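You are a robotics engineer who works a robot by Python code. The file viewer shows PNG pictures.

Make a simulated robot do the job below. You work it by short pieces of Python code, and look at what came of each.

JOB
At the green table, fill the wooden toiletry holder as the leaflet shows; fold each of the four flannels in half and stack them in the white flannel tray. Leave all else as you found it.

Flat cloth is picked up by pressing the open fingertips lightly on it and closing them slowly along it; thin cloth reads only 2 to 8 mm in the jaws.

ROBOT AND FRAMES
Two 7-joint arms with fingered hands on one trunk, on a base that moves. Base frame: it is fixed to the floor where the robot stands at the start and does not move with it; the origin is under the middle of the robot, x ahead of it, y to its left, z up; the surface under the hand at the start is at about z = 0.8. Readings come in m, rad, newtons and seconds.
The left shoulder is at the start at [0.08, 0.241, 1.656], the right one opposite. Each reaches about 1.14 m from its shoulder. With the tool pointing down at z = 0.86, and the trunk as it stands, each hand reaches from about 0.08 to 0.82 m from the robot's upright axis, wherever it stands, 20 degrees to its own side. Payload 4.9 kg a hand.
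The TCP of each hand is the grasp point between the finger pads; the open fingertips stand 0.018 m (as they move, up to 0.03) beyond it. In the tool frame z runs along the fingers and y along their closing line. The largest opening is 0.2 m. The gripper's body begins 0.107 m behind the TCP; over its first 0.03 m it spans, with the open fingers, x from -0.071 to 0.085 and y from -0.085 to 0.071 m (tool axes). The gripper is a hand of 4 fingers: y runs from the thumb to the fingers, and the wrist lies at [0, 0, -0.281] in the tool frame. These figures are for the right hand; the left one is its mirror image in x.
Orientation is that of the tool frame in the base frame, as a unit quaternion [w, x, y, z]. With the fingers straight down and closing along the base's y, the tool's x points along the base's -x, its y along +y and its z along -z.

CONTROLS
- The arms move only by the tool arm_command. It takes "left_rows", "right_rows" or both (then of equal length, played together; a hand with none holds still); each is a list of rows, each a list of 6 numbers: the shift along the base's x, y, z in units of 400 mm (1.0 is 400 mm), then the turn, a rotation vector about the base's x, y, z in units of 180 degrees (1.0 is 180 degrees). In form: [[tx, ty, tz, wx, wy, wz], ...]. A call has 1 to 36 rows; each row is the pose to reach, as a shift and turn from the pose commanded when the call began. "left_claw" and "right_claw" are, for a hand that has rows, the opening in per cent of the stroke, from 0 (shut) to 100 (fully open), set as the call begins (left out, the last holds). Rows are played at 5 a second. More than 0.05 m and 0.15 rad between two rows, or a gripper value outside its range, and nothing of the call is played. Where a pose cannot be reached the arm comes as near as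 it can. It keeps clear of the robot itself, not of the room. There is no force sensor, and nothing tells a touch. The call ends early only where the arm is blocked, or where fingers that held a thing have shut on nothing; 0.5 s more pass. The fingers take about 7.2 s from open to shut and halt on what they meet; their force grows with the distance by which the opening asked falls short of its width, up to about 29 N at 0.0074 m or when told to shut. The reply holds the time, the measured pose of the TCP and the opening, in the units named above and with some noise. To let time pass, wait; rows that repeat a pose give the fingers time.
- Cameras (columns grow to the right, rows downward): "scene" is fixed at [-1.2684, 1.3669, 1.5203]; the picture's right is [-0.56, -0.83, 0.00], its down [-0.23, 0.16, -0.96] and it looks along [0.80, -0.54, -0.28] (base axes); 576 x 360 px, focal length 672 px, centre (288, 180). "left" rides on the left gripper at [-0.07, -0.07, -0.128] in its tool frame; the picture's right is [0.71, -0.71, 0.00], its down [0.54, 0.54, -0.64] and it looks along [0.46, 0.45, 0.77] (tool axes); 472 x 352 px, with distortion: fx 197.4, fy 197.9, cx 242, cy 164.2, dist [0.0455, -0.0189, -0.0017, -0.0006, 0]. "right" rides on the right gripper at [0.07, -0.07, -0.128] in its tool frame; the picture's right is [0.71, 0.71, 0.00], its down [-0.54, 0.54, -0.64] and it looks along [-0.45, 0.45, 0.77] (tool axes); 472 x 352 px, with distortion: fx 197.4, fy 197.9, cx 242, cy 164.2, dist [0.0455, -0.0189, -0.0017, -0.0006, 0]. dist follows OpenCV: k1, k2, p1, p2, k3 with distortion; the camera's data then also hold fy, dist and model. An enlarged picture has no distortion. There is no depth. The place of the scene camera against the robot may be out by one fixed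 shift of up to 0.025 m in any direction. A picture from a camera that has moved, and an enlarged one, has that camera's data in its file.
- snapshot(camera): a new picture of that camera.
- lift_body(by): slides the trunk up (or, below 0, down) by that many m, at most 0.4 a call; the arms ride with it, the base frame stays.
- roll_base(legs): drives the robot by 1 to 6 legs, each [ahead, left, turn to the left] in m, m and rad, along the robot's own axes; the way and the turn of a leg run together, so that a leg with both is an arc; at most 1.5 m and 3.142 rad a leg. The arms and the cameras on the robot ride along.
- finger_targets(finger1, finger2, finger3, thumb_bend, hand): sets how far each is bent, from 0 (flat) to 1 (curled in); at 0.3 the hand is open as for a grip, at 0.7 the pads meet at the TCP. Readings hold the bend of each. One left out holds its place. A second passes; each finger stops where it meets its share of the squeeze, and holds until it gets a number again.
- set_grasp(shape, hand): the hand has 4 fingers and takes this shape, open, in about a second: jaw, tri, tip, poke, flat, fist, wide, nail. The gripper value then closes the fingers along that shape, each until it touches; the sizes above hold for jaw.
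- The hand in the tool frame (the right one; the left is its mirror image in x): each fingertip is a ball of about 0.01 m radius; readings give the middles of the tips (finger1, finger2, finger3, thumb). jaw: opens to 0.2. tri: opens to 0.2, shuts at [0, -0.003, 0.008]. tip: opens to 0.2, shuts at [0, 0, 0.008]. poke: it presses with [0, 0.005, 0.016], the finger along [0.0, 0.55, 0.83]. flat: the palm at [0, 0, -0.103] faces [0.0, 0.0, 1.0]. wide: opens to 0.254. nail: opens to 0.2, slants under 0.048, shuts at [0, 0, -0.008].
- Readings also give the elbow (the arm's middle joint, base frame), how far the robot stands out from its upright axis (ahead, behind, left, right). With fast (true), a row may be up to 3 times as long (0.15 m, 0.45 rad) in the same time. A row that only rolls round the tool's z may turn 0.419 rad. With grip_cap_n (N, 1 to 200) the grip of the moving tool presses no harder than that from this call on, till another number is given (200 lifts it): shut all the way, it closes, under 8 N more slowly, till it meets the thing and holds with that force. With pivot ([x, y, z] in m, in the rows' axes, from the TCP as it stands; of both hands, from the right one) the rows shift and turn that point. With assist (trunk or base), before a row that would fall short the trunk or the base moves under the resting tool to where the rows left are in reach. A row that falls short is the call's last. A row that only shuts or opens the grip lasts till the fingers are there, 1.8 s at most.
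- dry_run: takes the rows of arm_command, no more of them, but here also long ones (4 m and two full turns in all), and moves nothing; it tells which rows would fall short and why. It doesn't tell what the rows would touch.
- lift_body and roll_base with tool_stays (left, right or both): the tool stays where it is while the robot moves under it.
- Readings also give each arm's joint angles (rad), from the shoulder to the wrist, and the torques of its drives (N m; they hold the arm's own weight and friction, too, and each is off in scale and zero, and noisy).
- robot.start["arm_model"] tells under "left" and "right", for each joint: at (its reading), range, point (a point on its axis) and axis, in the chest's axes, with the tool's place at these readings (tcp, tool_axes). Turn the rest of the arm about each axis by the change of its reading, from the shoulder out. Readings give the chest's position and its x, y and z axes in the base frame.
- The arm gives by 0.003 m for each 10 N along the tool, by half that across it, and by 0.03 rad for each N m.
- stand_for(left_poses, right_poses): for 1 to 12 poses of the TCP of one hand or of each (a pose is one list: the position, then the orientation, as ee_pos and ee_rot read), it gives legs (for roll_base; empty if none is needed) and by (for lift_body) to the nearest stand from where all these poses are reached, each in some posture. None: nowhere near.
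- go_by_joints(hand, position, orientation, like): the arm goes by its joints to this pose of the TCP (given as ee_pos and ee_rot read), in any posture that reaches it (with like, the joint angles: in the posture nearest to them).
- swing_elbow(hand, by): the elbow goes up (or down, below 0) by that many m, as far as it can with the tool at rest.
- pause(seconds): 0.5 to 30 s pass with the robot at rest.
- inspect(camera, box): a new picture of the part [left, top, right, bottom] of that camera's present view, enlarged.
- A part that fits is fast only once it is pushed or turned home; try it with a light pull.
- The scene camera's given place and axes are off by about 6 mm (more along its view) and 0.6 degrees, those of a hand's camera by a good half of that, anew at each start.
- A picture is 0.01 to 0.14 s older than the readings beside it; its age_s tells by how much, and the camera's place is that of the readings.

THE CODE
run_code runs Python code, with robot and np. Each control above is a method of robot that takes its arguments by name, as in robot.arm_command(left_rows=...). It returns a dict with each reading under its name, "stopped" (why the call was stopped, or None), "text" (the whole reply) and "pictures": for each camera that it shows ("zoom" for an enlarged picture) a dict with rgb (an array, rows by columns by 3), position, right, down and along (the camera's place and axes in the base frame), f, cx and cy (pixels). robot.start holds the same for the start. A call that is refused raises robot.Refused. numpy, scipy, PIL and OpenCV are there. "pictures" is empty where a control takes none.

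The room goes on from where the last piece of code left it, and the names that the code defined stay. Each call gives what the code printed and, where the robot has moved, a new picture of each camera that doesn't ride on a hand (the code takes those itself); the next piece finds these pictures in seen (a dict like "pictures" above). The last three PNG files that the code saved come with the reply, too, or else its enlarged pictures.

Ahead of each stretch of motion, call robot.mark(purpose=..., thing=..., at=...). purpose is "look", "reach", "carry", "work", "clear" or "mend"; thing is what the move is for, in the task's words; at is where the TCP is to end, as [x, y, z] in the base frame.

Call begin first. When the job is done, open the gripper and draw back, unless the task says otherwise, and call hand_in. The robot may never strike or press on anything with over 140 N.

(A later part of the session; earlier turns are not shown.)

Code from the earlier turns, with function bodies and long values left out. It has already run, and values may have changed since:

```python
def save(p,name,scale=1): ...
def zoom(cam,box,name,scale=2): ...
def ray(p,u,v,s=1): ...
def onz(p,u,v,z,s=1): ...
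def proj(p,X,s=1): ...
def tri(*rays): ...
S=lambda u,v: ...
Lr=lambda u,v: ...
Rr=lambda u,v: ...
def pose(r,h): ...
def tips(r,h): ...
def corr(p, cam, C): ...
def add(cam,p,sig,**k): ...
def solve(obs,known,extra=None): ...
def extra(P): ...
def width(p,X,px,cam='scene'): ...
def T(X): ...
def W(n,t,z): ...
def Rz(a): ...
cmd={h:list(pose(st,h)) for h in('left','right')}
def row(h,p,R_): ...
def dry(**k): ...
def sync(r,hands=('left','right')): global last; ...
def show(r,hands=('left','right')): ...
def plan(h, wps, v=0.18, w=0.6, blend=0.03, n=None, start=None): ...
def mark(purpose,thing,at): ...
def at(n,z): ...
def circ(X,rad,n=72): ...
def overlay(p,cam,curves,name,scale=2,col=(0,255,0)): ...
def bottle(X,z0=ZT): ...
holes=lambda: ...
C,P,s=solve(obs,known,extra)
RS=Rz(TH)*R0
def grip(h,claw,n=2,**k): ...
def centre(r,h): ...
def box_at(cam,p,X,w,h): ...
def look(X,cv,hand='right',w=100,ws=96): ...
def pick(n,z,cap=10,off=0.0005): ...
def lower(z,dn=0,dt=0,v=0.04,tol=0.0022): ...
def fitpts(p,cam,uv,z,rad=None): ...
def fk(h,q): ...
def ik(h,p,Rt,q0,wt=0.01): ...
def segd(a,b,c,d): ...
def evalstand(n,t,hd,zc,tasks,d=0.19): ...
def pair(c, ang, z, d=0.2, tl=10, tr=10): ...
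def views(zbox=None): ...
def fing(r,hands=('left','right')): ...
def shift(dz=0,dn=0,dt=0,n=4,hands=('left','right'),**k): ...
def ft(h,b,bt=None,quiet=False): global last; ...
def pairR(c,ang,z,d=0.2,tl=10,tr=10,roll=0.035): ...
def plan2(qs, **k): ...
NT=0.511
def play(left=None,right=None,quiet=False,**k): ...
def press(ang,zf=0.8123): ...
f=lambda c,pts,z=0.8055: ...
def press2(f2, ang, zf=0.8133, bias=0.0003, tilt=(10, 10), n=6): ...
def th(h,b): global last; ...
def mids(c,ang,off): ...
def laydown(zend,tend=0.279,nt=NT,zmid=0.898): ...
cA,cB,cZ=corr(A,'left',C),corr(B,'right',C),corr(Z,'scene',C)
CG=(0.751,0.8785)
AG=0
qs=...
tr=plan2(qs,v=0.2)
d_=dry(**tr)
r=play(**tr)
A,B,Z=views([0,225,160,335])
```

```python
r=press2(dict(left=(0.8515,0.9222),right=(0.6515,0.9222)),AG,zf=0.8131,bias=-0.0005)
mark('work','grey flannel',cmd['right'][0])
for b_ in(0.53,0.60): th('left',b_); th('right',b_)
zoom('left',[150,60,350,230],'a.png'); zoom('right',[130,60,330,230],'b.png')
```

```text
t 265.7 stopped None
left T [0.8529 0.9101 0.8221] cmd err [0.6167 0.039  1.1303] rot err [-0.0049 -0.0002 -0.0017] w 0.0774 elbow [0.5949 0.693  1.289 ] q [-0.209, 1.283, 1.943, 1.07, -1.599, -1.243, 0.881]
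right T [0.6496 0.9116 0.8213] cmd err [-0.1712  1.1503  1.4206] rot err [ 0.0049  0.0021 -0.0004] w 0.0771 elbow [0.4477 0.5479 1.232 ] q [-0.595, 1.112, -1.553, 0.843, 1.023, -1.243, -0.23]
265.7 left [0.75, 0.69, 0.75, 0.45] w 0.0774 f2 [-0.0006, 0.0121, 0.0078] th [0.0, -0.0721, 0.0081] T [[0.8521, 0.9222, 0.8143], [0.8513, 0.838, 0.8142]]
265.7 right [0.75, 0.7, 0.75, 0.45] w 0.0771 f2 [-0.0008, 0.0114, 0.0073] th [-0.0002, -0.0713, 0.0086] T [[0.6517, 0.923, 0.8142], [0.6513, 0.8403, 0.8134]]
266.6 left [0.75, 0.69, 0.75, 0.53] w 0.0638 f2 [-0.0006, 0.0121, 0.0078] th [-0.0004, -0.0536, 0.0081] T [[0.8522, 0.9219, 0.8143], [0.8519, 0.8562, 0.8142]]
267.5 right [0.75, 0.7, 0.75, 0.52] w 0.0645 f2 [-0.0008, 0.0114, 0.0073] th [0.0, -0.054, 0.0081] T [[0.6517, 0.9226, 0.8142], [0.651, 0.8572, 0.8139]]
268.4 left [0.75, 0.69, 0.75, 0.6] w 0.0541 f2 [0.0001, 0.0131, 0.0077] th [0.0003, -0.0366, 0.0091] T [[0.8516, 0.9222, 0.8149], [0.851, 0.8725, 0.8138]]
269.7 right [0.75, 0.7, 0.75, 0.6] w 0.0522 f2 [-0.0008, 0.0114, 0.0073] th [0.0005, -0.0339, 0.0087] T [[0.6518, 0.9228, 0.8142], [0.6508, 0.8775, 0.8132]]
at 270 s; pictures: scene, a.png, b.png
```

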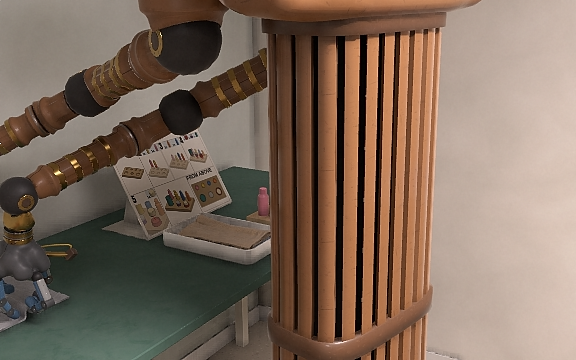

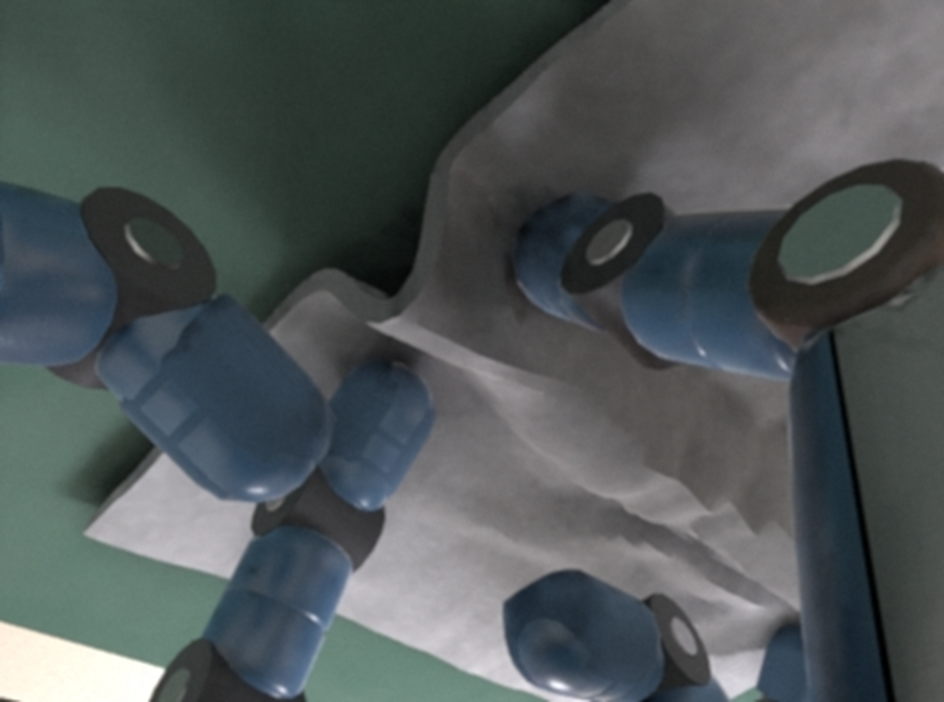

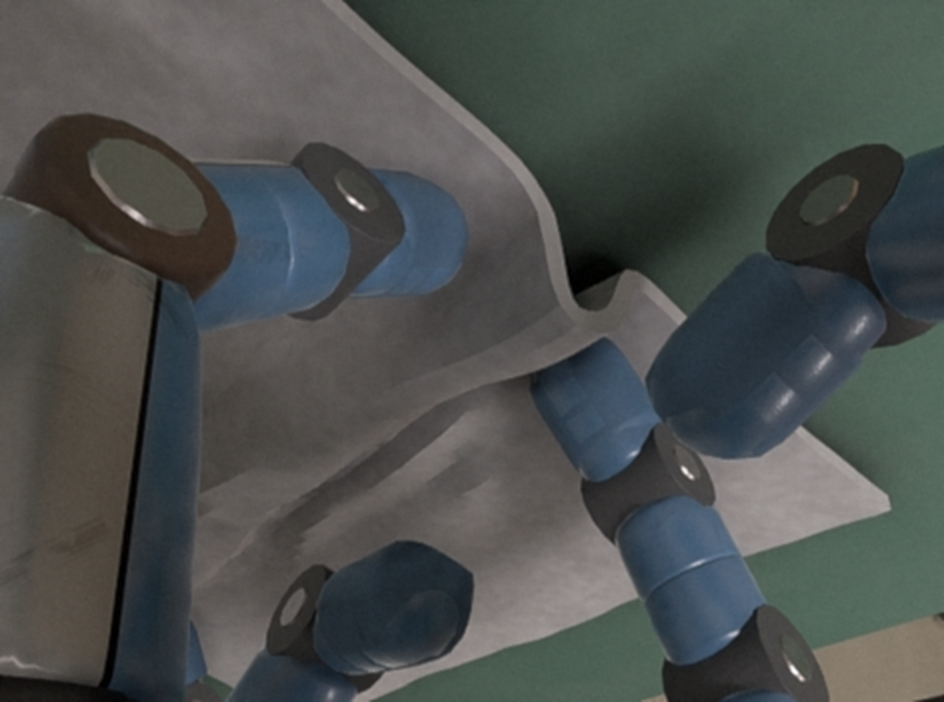

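```python
th('left',0.66); th('right',0.66); ft('left',0.73,0.73); r=ft('right',0.73,0.73)
for h in cmd:
    tp=np.array(r[h+'_fingertips']); g=np.linalg.norm(tp[1]-tp[3]); print(h,g); assert 0.0195<g<0.03
mark('carry','grey flannel',pairR((0.513,0.279),0,0.857)['right'][0])
c=mids(CG,AG,0.032)
qs=[pairR(c,AG,0.945,0.2,10,10),pairR((0.56,0.62),0,0.955,0.2,10,10),pairR((NT,0.49),0,0.955,0.2,10,10)]
tr=plan2(qs,v=0.13); d_=dry(**tr); assert d_.startswith('every'),d_
r=play(**tr); fing(r)
A,B,Z=views([130,175,274,275])
```

```text
270.7 left [0.75, 0.7, 0.75, 0.68] w 0.0456 f2 [0.0002, 0.011, 0.0061] th [-0.0002, -0.0184, 0.0069] T [[0.8517, 0.9201, 0.8159], [0.852, 0.8907, 0.8152]]
271.7 right [0.75, 0.7, 0.75, 0.68] w 0.0458 f2 [-0.0008, 0.0114, 0.0073] th [0.0005, -0.0188, 0.0073] T [[0.6519, 0.9226, 0.8143], [0.6507, 0.8924, 0.8144]]
272.6 left [0.75, 0.69, 0.75, 0.7] w 0.0443 f2 [-0.0001, 0.012, 0.0082] th [-0.0001, -0.0113, 0.0076] T [[0.8519, 0.9201, 0.8144], [0.8519, 0.8968, 0.8152]]
273.5 right [0.75, 0.69, 0.75, 0.7] w 0.0443 f2 [0.0, 0.0126, 0.0081] th [-0.0002, -0.0117, 0.0077] T [[0.6516, 0.9221, 0.8137], [0.6517, 0.8978, 0.8145]]
left 0.023307724041613333
right 0.024304114877937853
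t 279.9 stopped None
left T [0.6128 0.4896 0.9627] cmd err [ 0.4559 -0.3567 -0.1785] rot err [-0.0032 -0.0004 -0.0002] w 0.0442 elbow [0.2991 0.3924 1.43  ] q [-1.204, 1.614, 2.04, 1.77, -1.613, -1.253, 1.246]
right T [0.4102 0.4902 0.9626] cmd err [ 0.6197  0.2096 -0.2785] rot err [-0.0052 -0.0001  0.0009] w 0.0438 elbow [0.3996 0.0721 1.264 ] q [0.63, 1.236, -2.061, 2.505, 0.806, -1.574, 0.187]
279.9 left [0.75, 0.69, 0.75, 0.7] w 0.0442 f2 [-0.0001, 0.012, 0.0082] th [-0.0001, -0.0113, 0.0076] T [[0.6115, 0.5019, 0.955], [0.6116, 0.4786, 0.9548]]
279.9 right [0.75, 0.69, 0.75, 0.7] w 0.0438 f2 [0.0, 0.0126, 0.0081] th [-0.0002, -0.0117, 0.0077] T [[0.4116, 0.503, 0.955], [0.4118, 0.4787, 0.9547]]
at 281 s; pictures: scene, a.png, b.png, c.png
```

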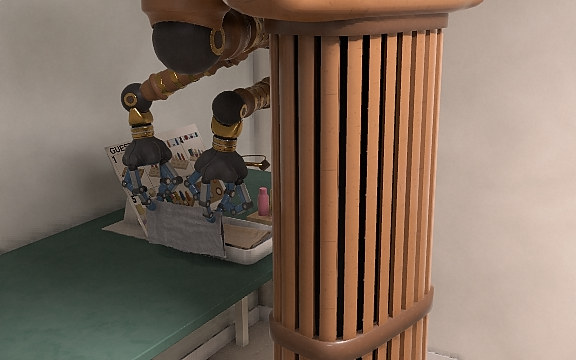

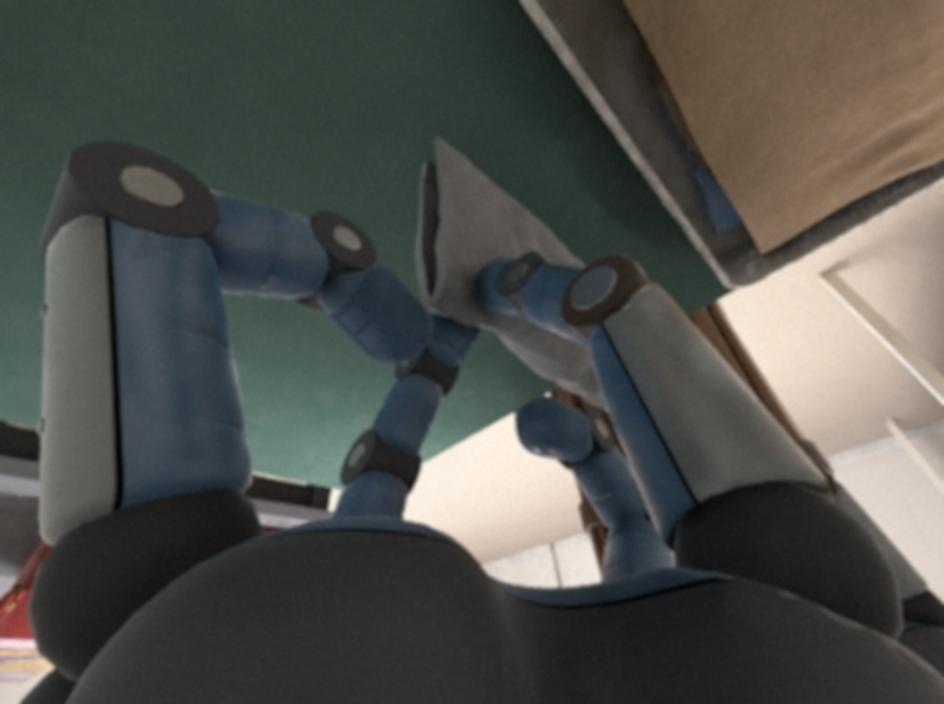

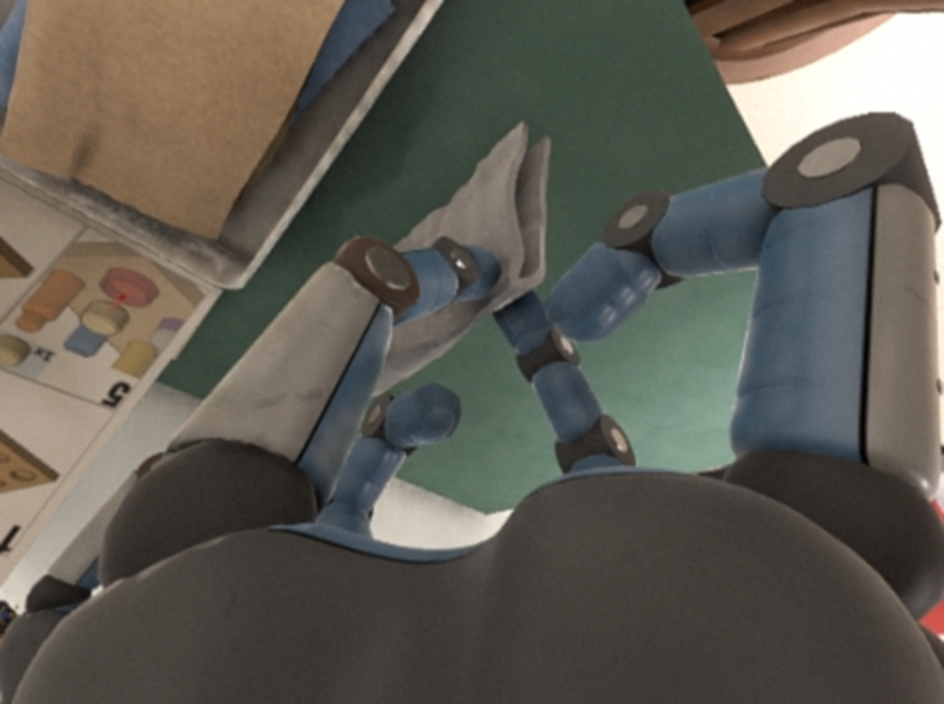

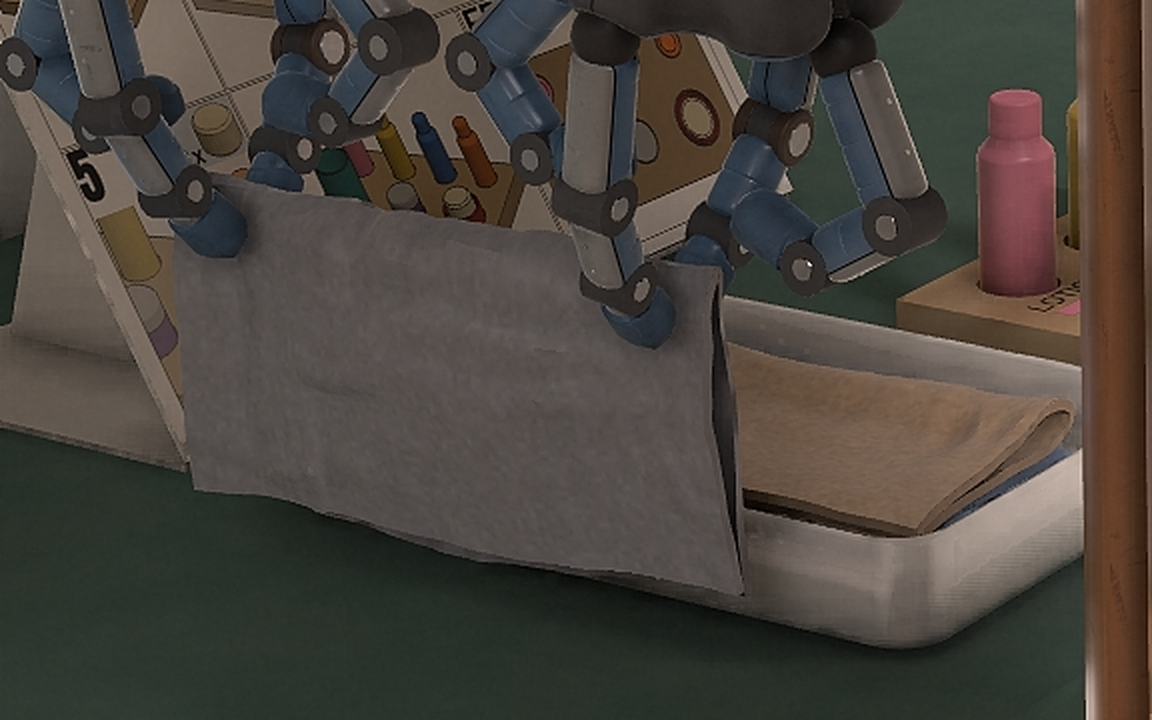

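```python
r=laydown(0.858,0.281,0.513,zmid=0.911)
A,B,Z=views([155,200,275,275])
```

```text
t 284.4 stopped None
left T [0.6156 0.281  0.8658] cmd err [ 1.2009  0.0208 -0.0785] rot err [-0.0013  0.0001 -0.0004] w 0.0442 elbow [0.3187 0.4066 1.34  ] q [-1.154, 1.414, 2.056, 1.087, -1.642, -1.244, 1.82]
right T [0.4123 0.2819 0.8662] cmd err [0.7274 0.8767 0.3215] rot err [-0.0032  0.0003  0.0011] w 0.0438 elbow [ 0.2239 -0.0633  1.338 ] q [1.127, 1.433, -2.398, 2.379, 0.641, -1.082, -0.216]
284.4 left [0.75, 0.69, 0.75, 0.7] w 0.0442 f2 [-0.0001, 0.012, 0.0082] th [-0.0001, -0.0113, 0.0076] T [[0.6143, 0.2933, 0.8581], [0.6144, 0.27, 0.8579]]
284.4 right [0.75, 0.69, 0.75, 0.7] w 0.0438 f2 [0.0, 0.0126, 0.0081] th [-0.0002, -0.0117, 0.0077] T [[0.4137, 0.2947, 0.8586], [0.4139, 0.2704, 0.8583]]
at 284 s; pictures: scene, a.png, b.png, c.png
```

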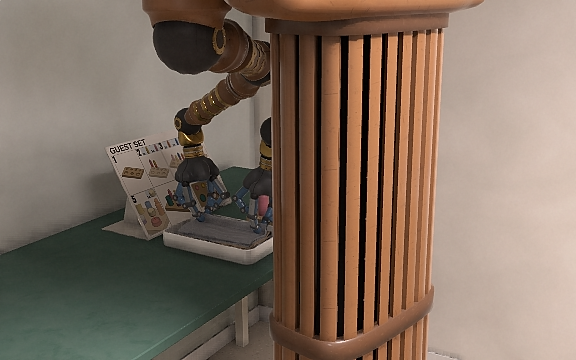

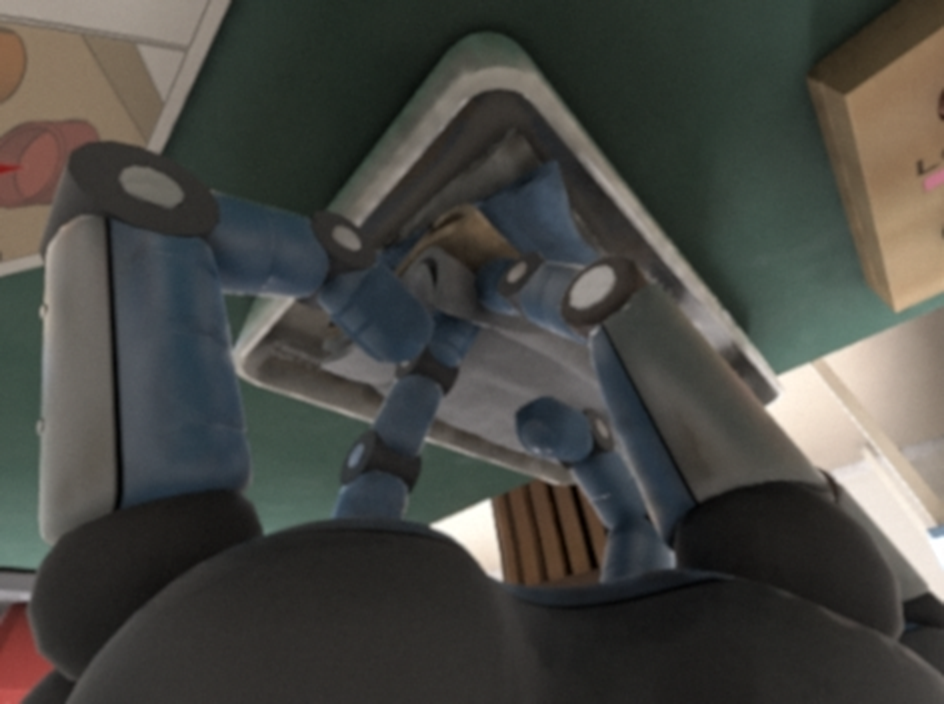

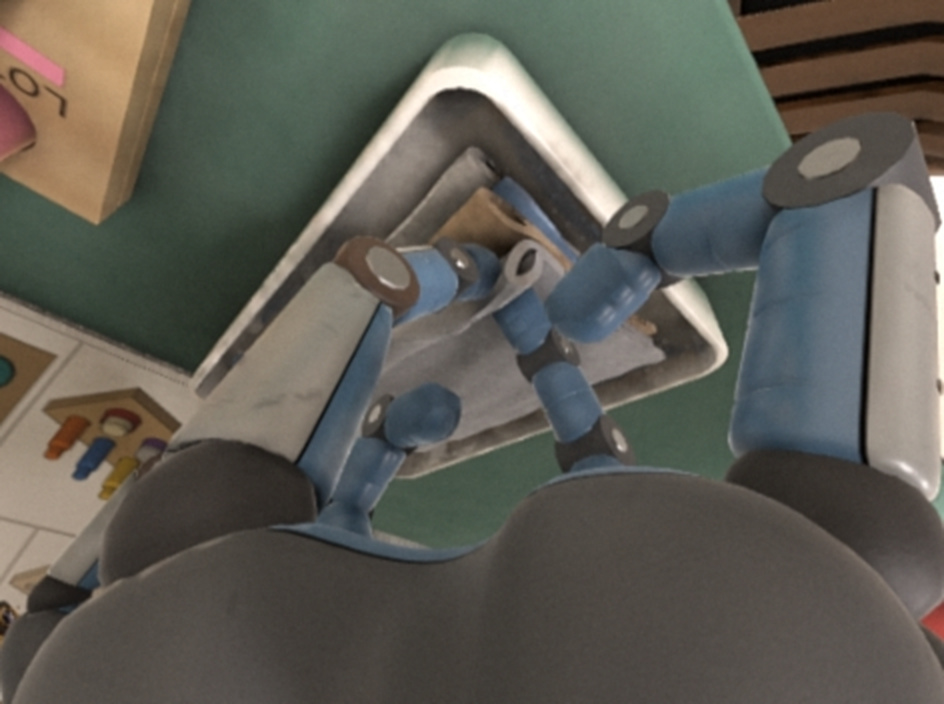

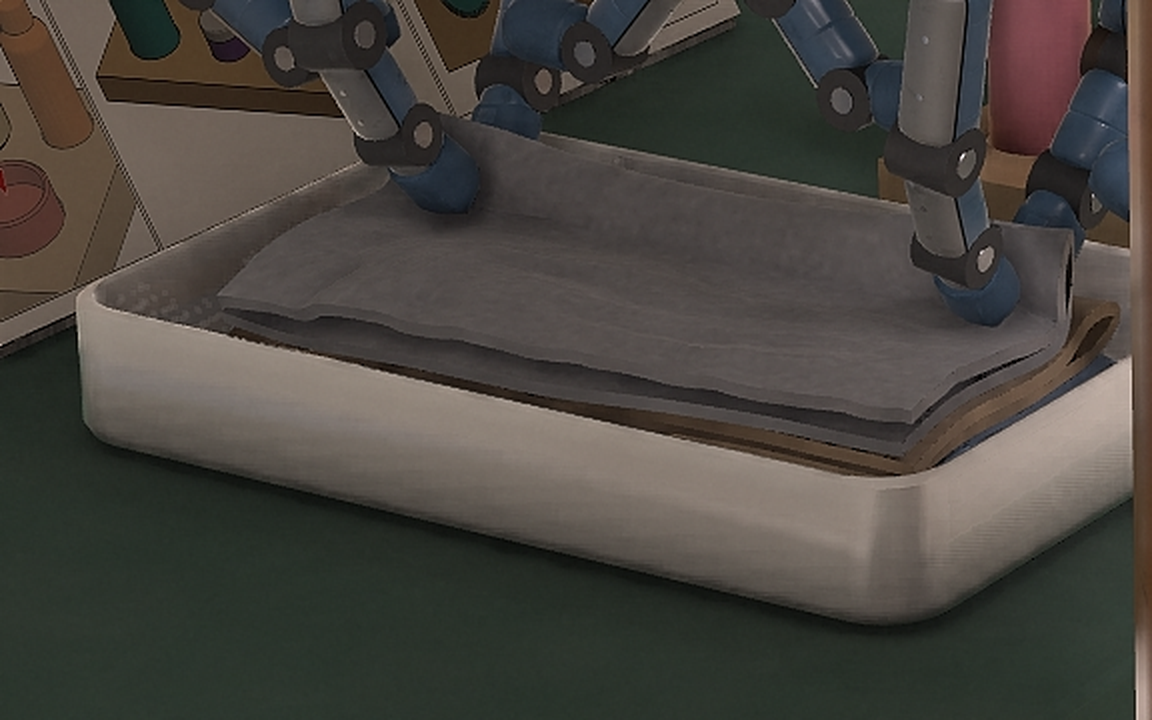

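```python
mark('clear','grey flannel',cmd['right'][0]+[0,0,0.09])
r=ft('right',0.69,0.56); r=ft('left',0.69,0.56)
zoom('left',[150,40,350,190],'a.png'); zoom('right',[150,40,350,190],'b.png'); Z=zoom('scene',[155,195,275,270],'c.png')
```

```text
285.7 right [0.75, 0.69, 0.75, 0.56] w 0.0562 f2 [0.0, 0.0126, 0.0081] th [-0.0003, -0.0415, 0.0068] T [[0.4138, 0.2946, 0.8587], [0.4139, 0.2405, 0.8584]]
286.9 left [0.75, 0.69, 0.75, 0.56] w 0.0565 f2 [-0.0001, 0.012, 0.0082] th [0.0005, -0.0431, 0.0059] T [[0.6138, 0.2927, 0.8579], [0.6136, 0.2376, 0.8584]]
at 287 s; pictures: scene, a.png, b.png, c.png
```

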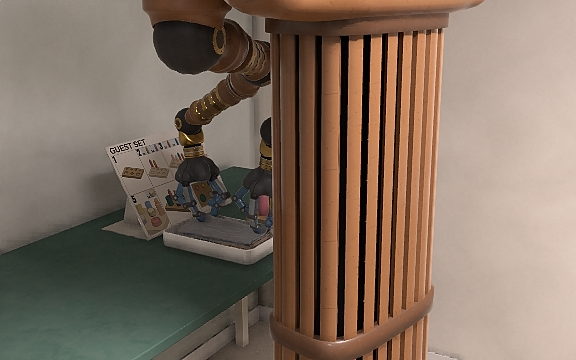

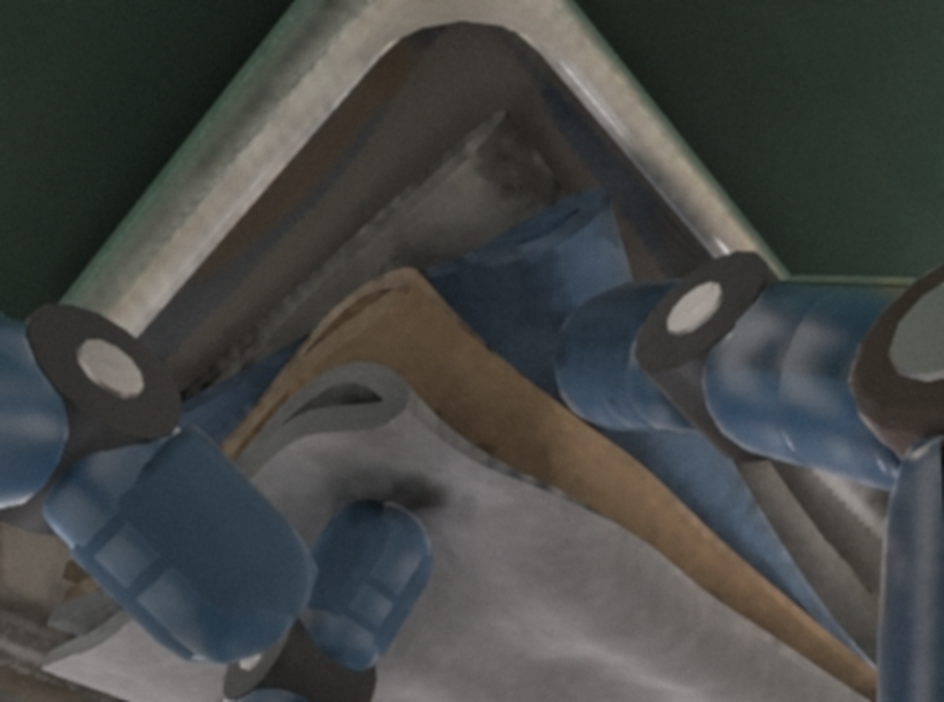

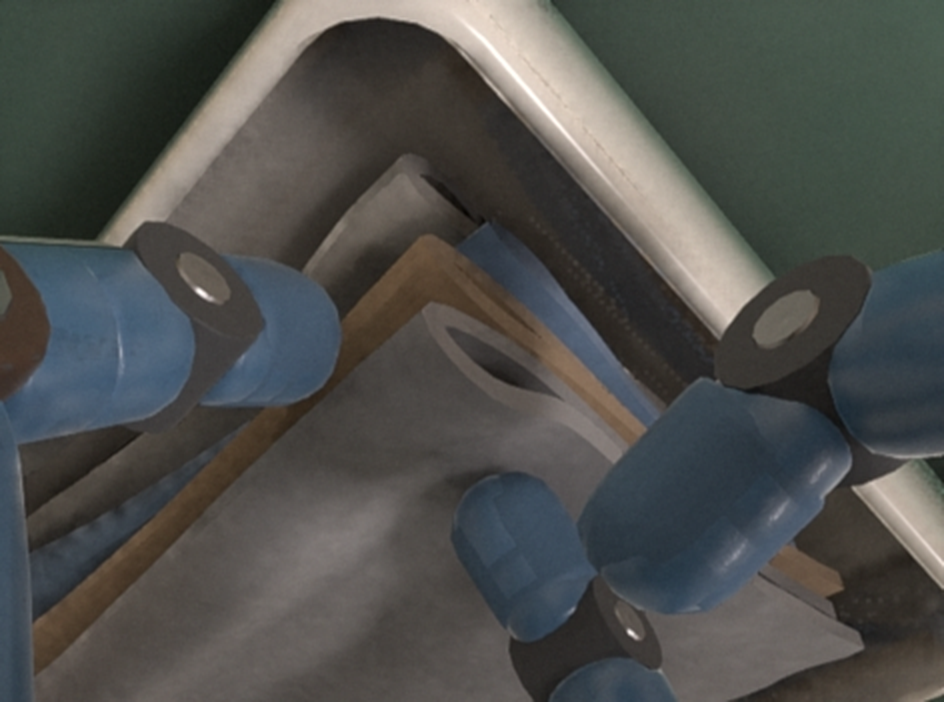

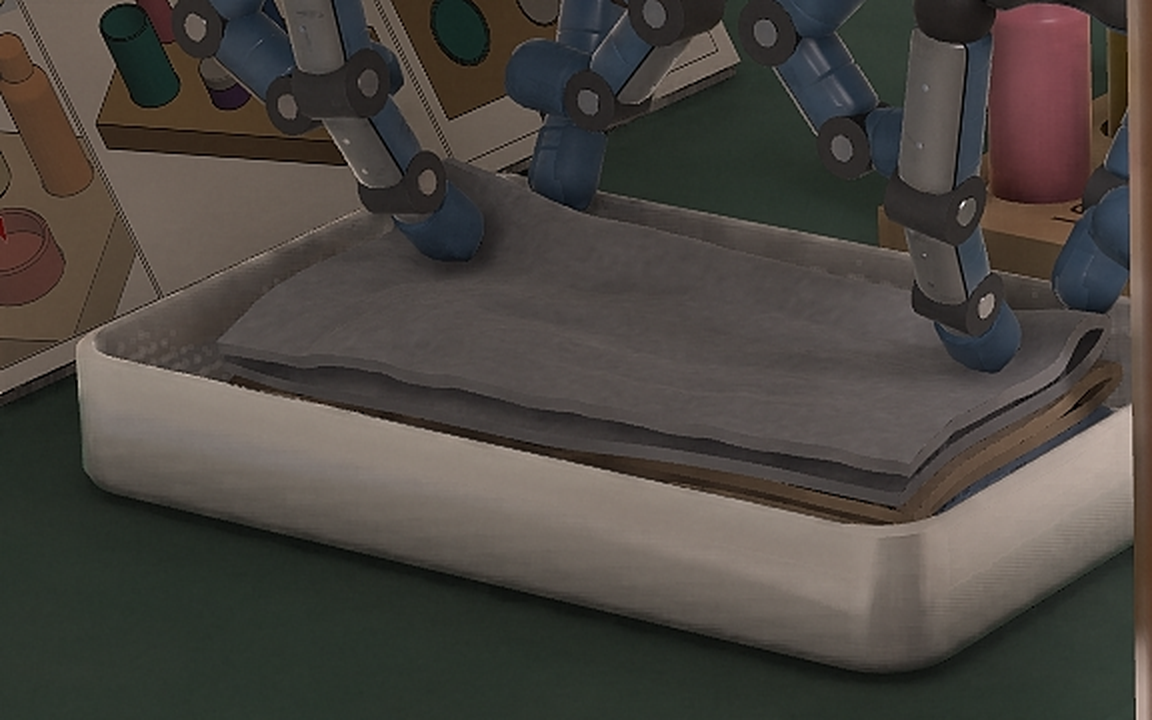

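```python
r=play(**plan2([pairR((0.513,0.279),0,0.89,0.2,10,10),pairR((NT,0.315),0,0.94,0.2,10,10)],v=0.14))
A=zoom('left',[140,0,360,200],'a.png'); B=zoom('right',[140,0,360,200],'b.png'); Z=zoom('scene',[155,195,275,270],'c.png')
```

```text
t 288.3 stopped None
left T [0.6126 0.3148 0.9482] cmd err [ 0.2001 -0.2133  0.3215] rot err [-0.0028 -0.0023 -0.0002] w 0.0558 elbow [0.2917 0.3903 1.405 ] q [-1.222, 1.557, 2.035, 1.34, -1.679, -1.29, 1.681]
right T [0.4098 0.315  0.9477] cmd err [ 0.1984 -0.0112 -0.1785] rot err [-0.005  -0.0001 -0.001 ] w 0.0554 elbow [ 0.2538 -0.0604  1.379 ] q [1.07, 1.513, -2.257, 2.536, 0.77, -1.197, -0.122]
at 288 s; pictures: scene, a.png, b.png, c.png
```

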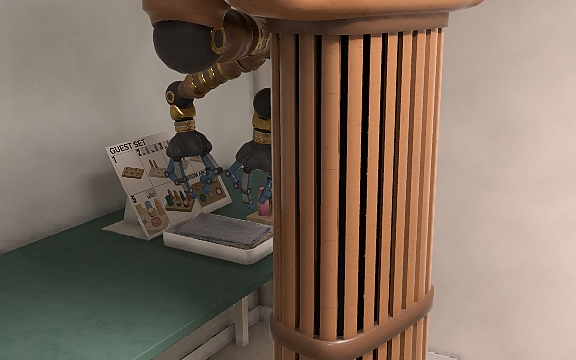

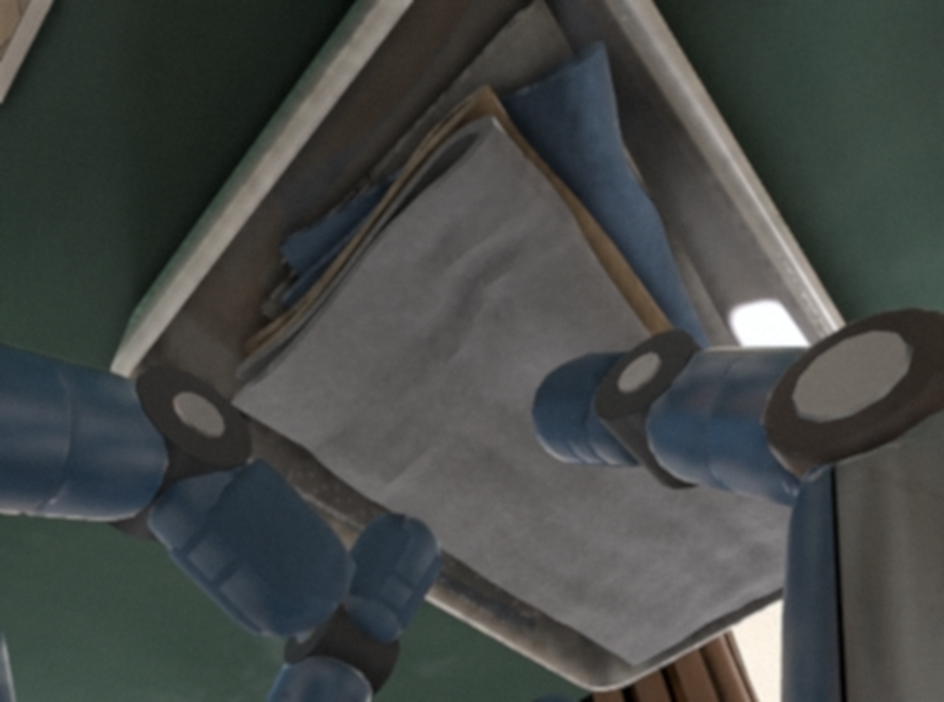

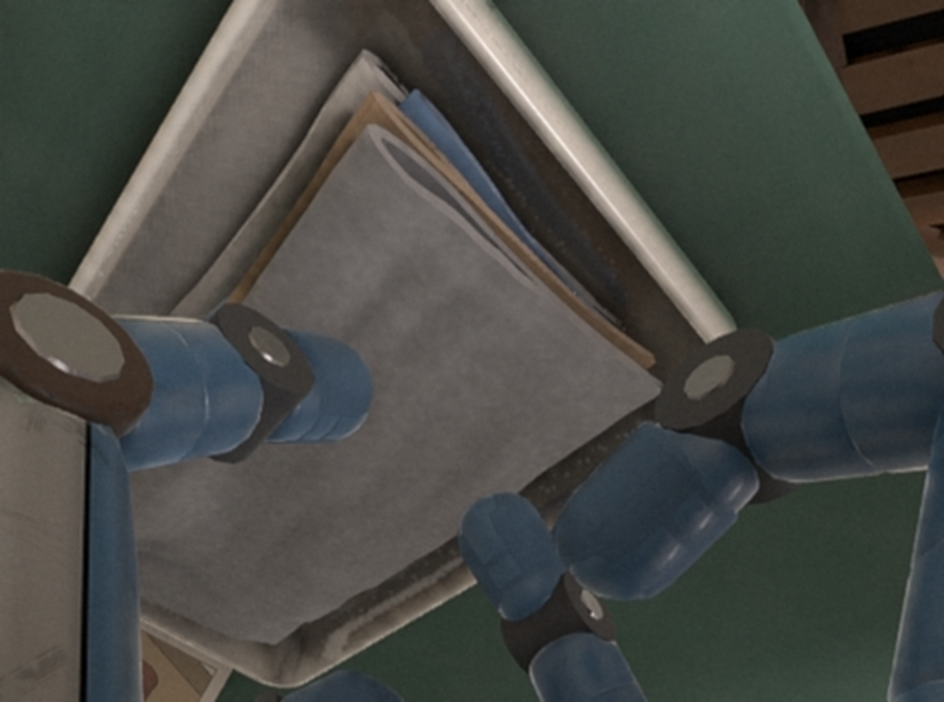

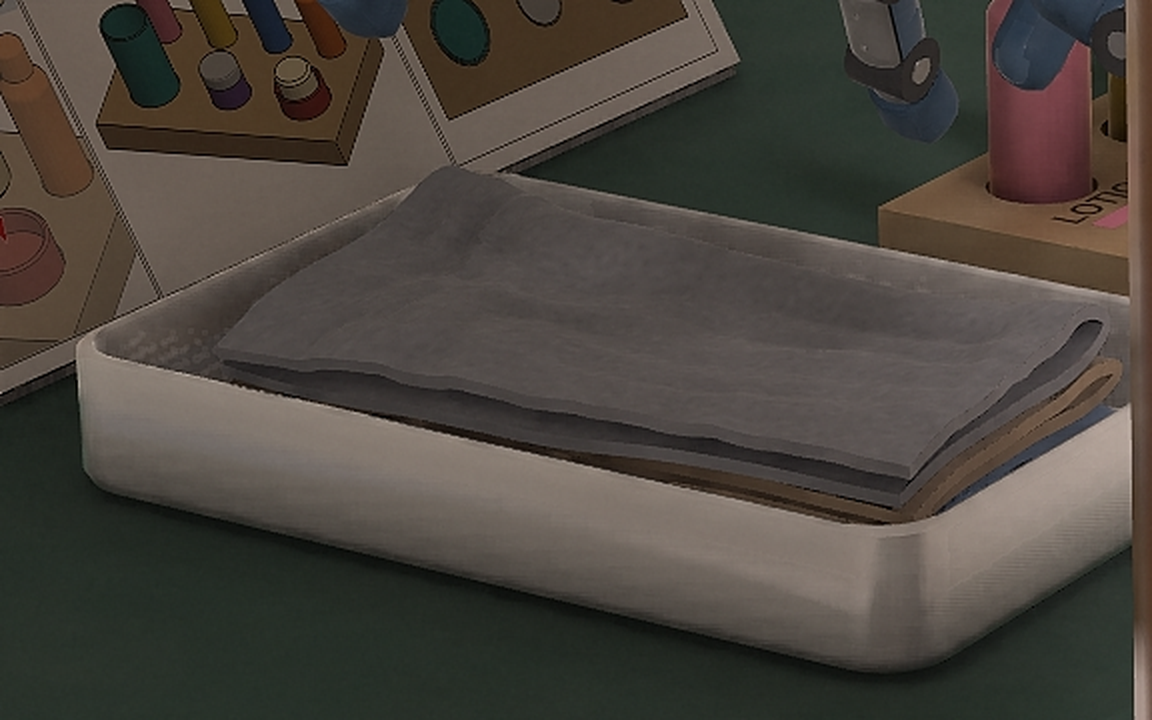

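```python
mark('clear','flannel tray',W(0.41,0.315,1.11))
r=robot.lift_body(by=0.16); last=r
for h in cmd: cmd[h][0]=cmd[h][0]+[0,0,0.16]
show(r)
A=robot.snapshot(camera='left')['pictures']['left']; B=robot.snapshot(camera='right')['pictures']['right']
tl_=plan('left',[(W(0.58,0.66,1.10),RS)],v=0.2); d_=dry(left=tl_); print(d_); assert d_.startswith('every')
r=play(left=tl_)
r=robot.set_grasp(shape='jaw',hand='left'); r=robot.set_grasp(shape='jaw',hand='right'); last=r
print(r['left_grip_width'],r['right_grip_width'],r['left_shape'],r['right_shape'])
save(A,'a.png',2); save(B,'b.png',2); Z=zoom('scene',[95,120,285,275],'c.png')
```

```text
t 290.7 stopped None
left T [0.6133 0.3139 1.1068] cmd err [ 0.9036 -1.0822 -1.0785] rot err [-0.0013  0.0001 -0.0004] w 0.0558 elbow [0.292  0.3913 1.564 ] q [-1.222, 1.553, 2.035, 1.335, -1.679, -1.29, 1.684]
right T [0.4102 0.3145 1.1073] cmd err [ 0.6206 -0.5325 -0.5785] rot err [-0.0032  0.0003  0.0011] w 0.0554 elbow [ 0.2528 -0.06    1.538 ] q [1.072, 1.511, -2.258, 2.534, 0.766, -1.197, -0.126]
every row is in reach
left fingertips at the last pose, as now bent (base frame): [[0.286, 0.855, 1.139], [0.25, 0.852, 1.092], [0.223, 0.827, 1.138], [0.273, 0.803, 1.094]]
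t 293.3 stopped None
left T [0.5805 0.6597 1.1007] cmd err [ 0.4774 -0.338   0.7   ] rot err [-0.0054 -0.0032 -0.0011] w 0.056 elbow [0.3133 0.397  1.559 ] q [-1.169, 1.564, 2.091, 2.203, -1.23, -1.168, 0.667]
0.1994 0.1893 jaw jaw
at 295 s; pictures: scene, a.png, b.png, c.png
```

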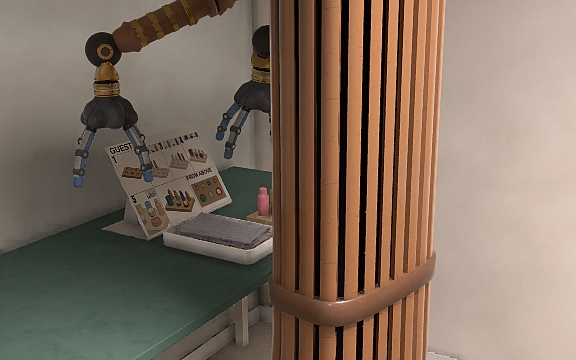

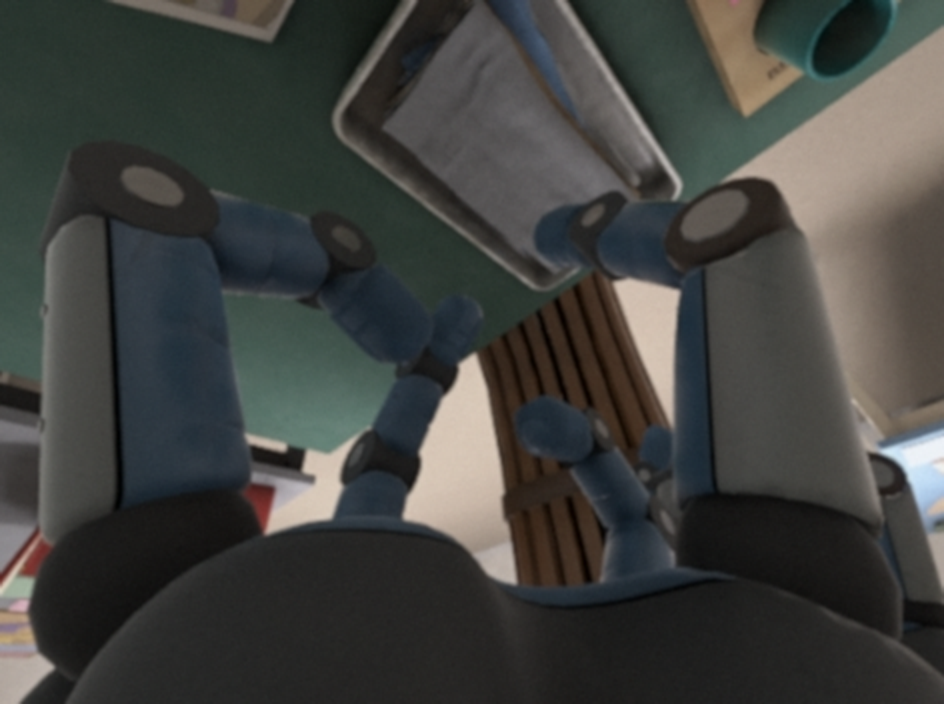

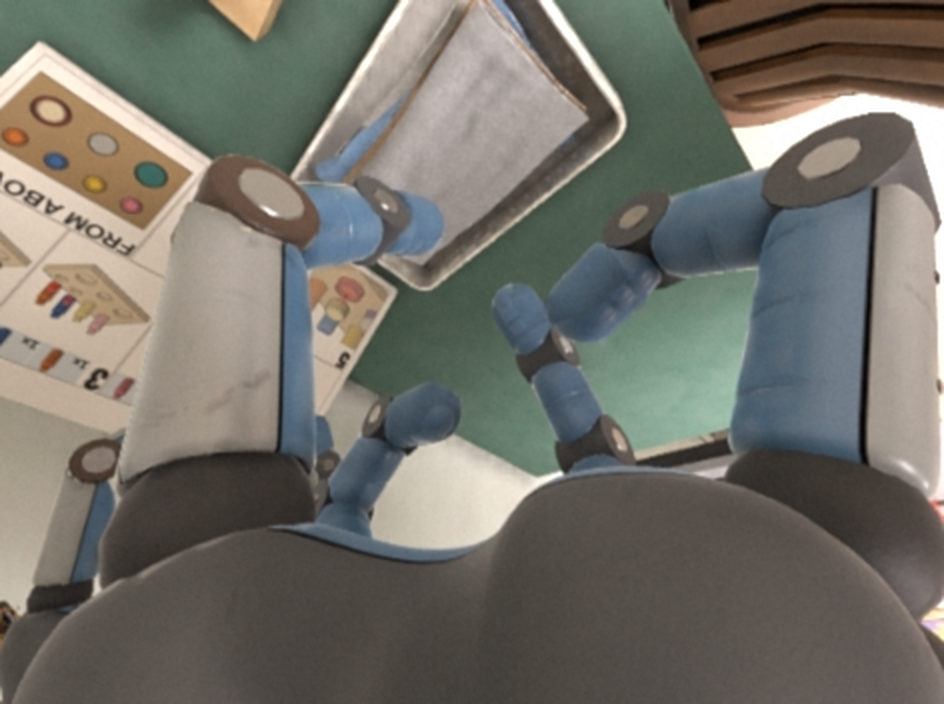

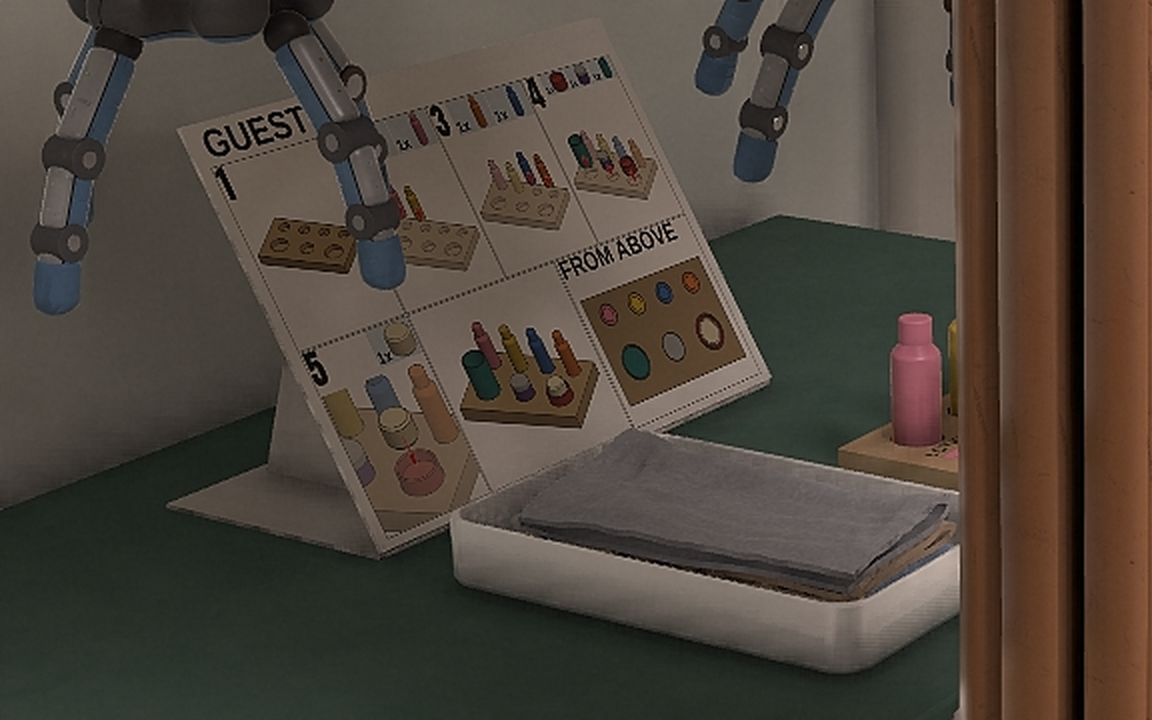

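Request:
hand_in()

```text
Handed in.
```

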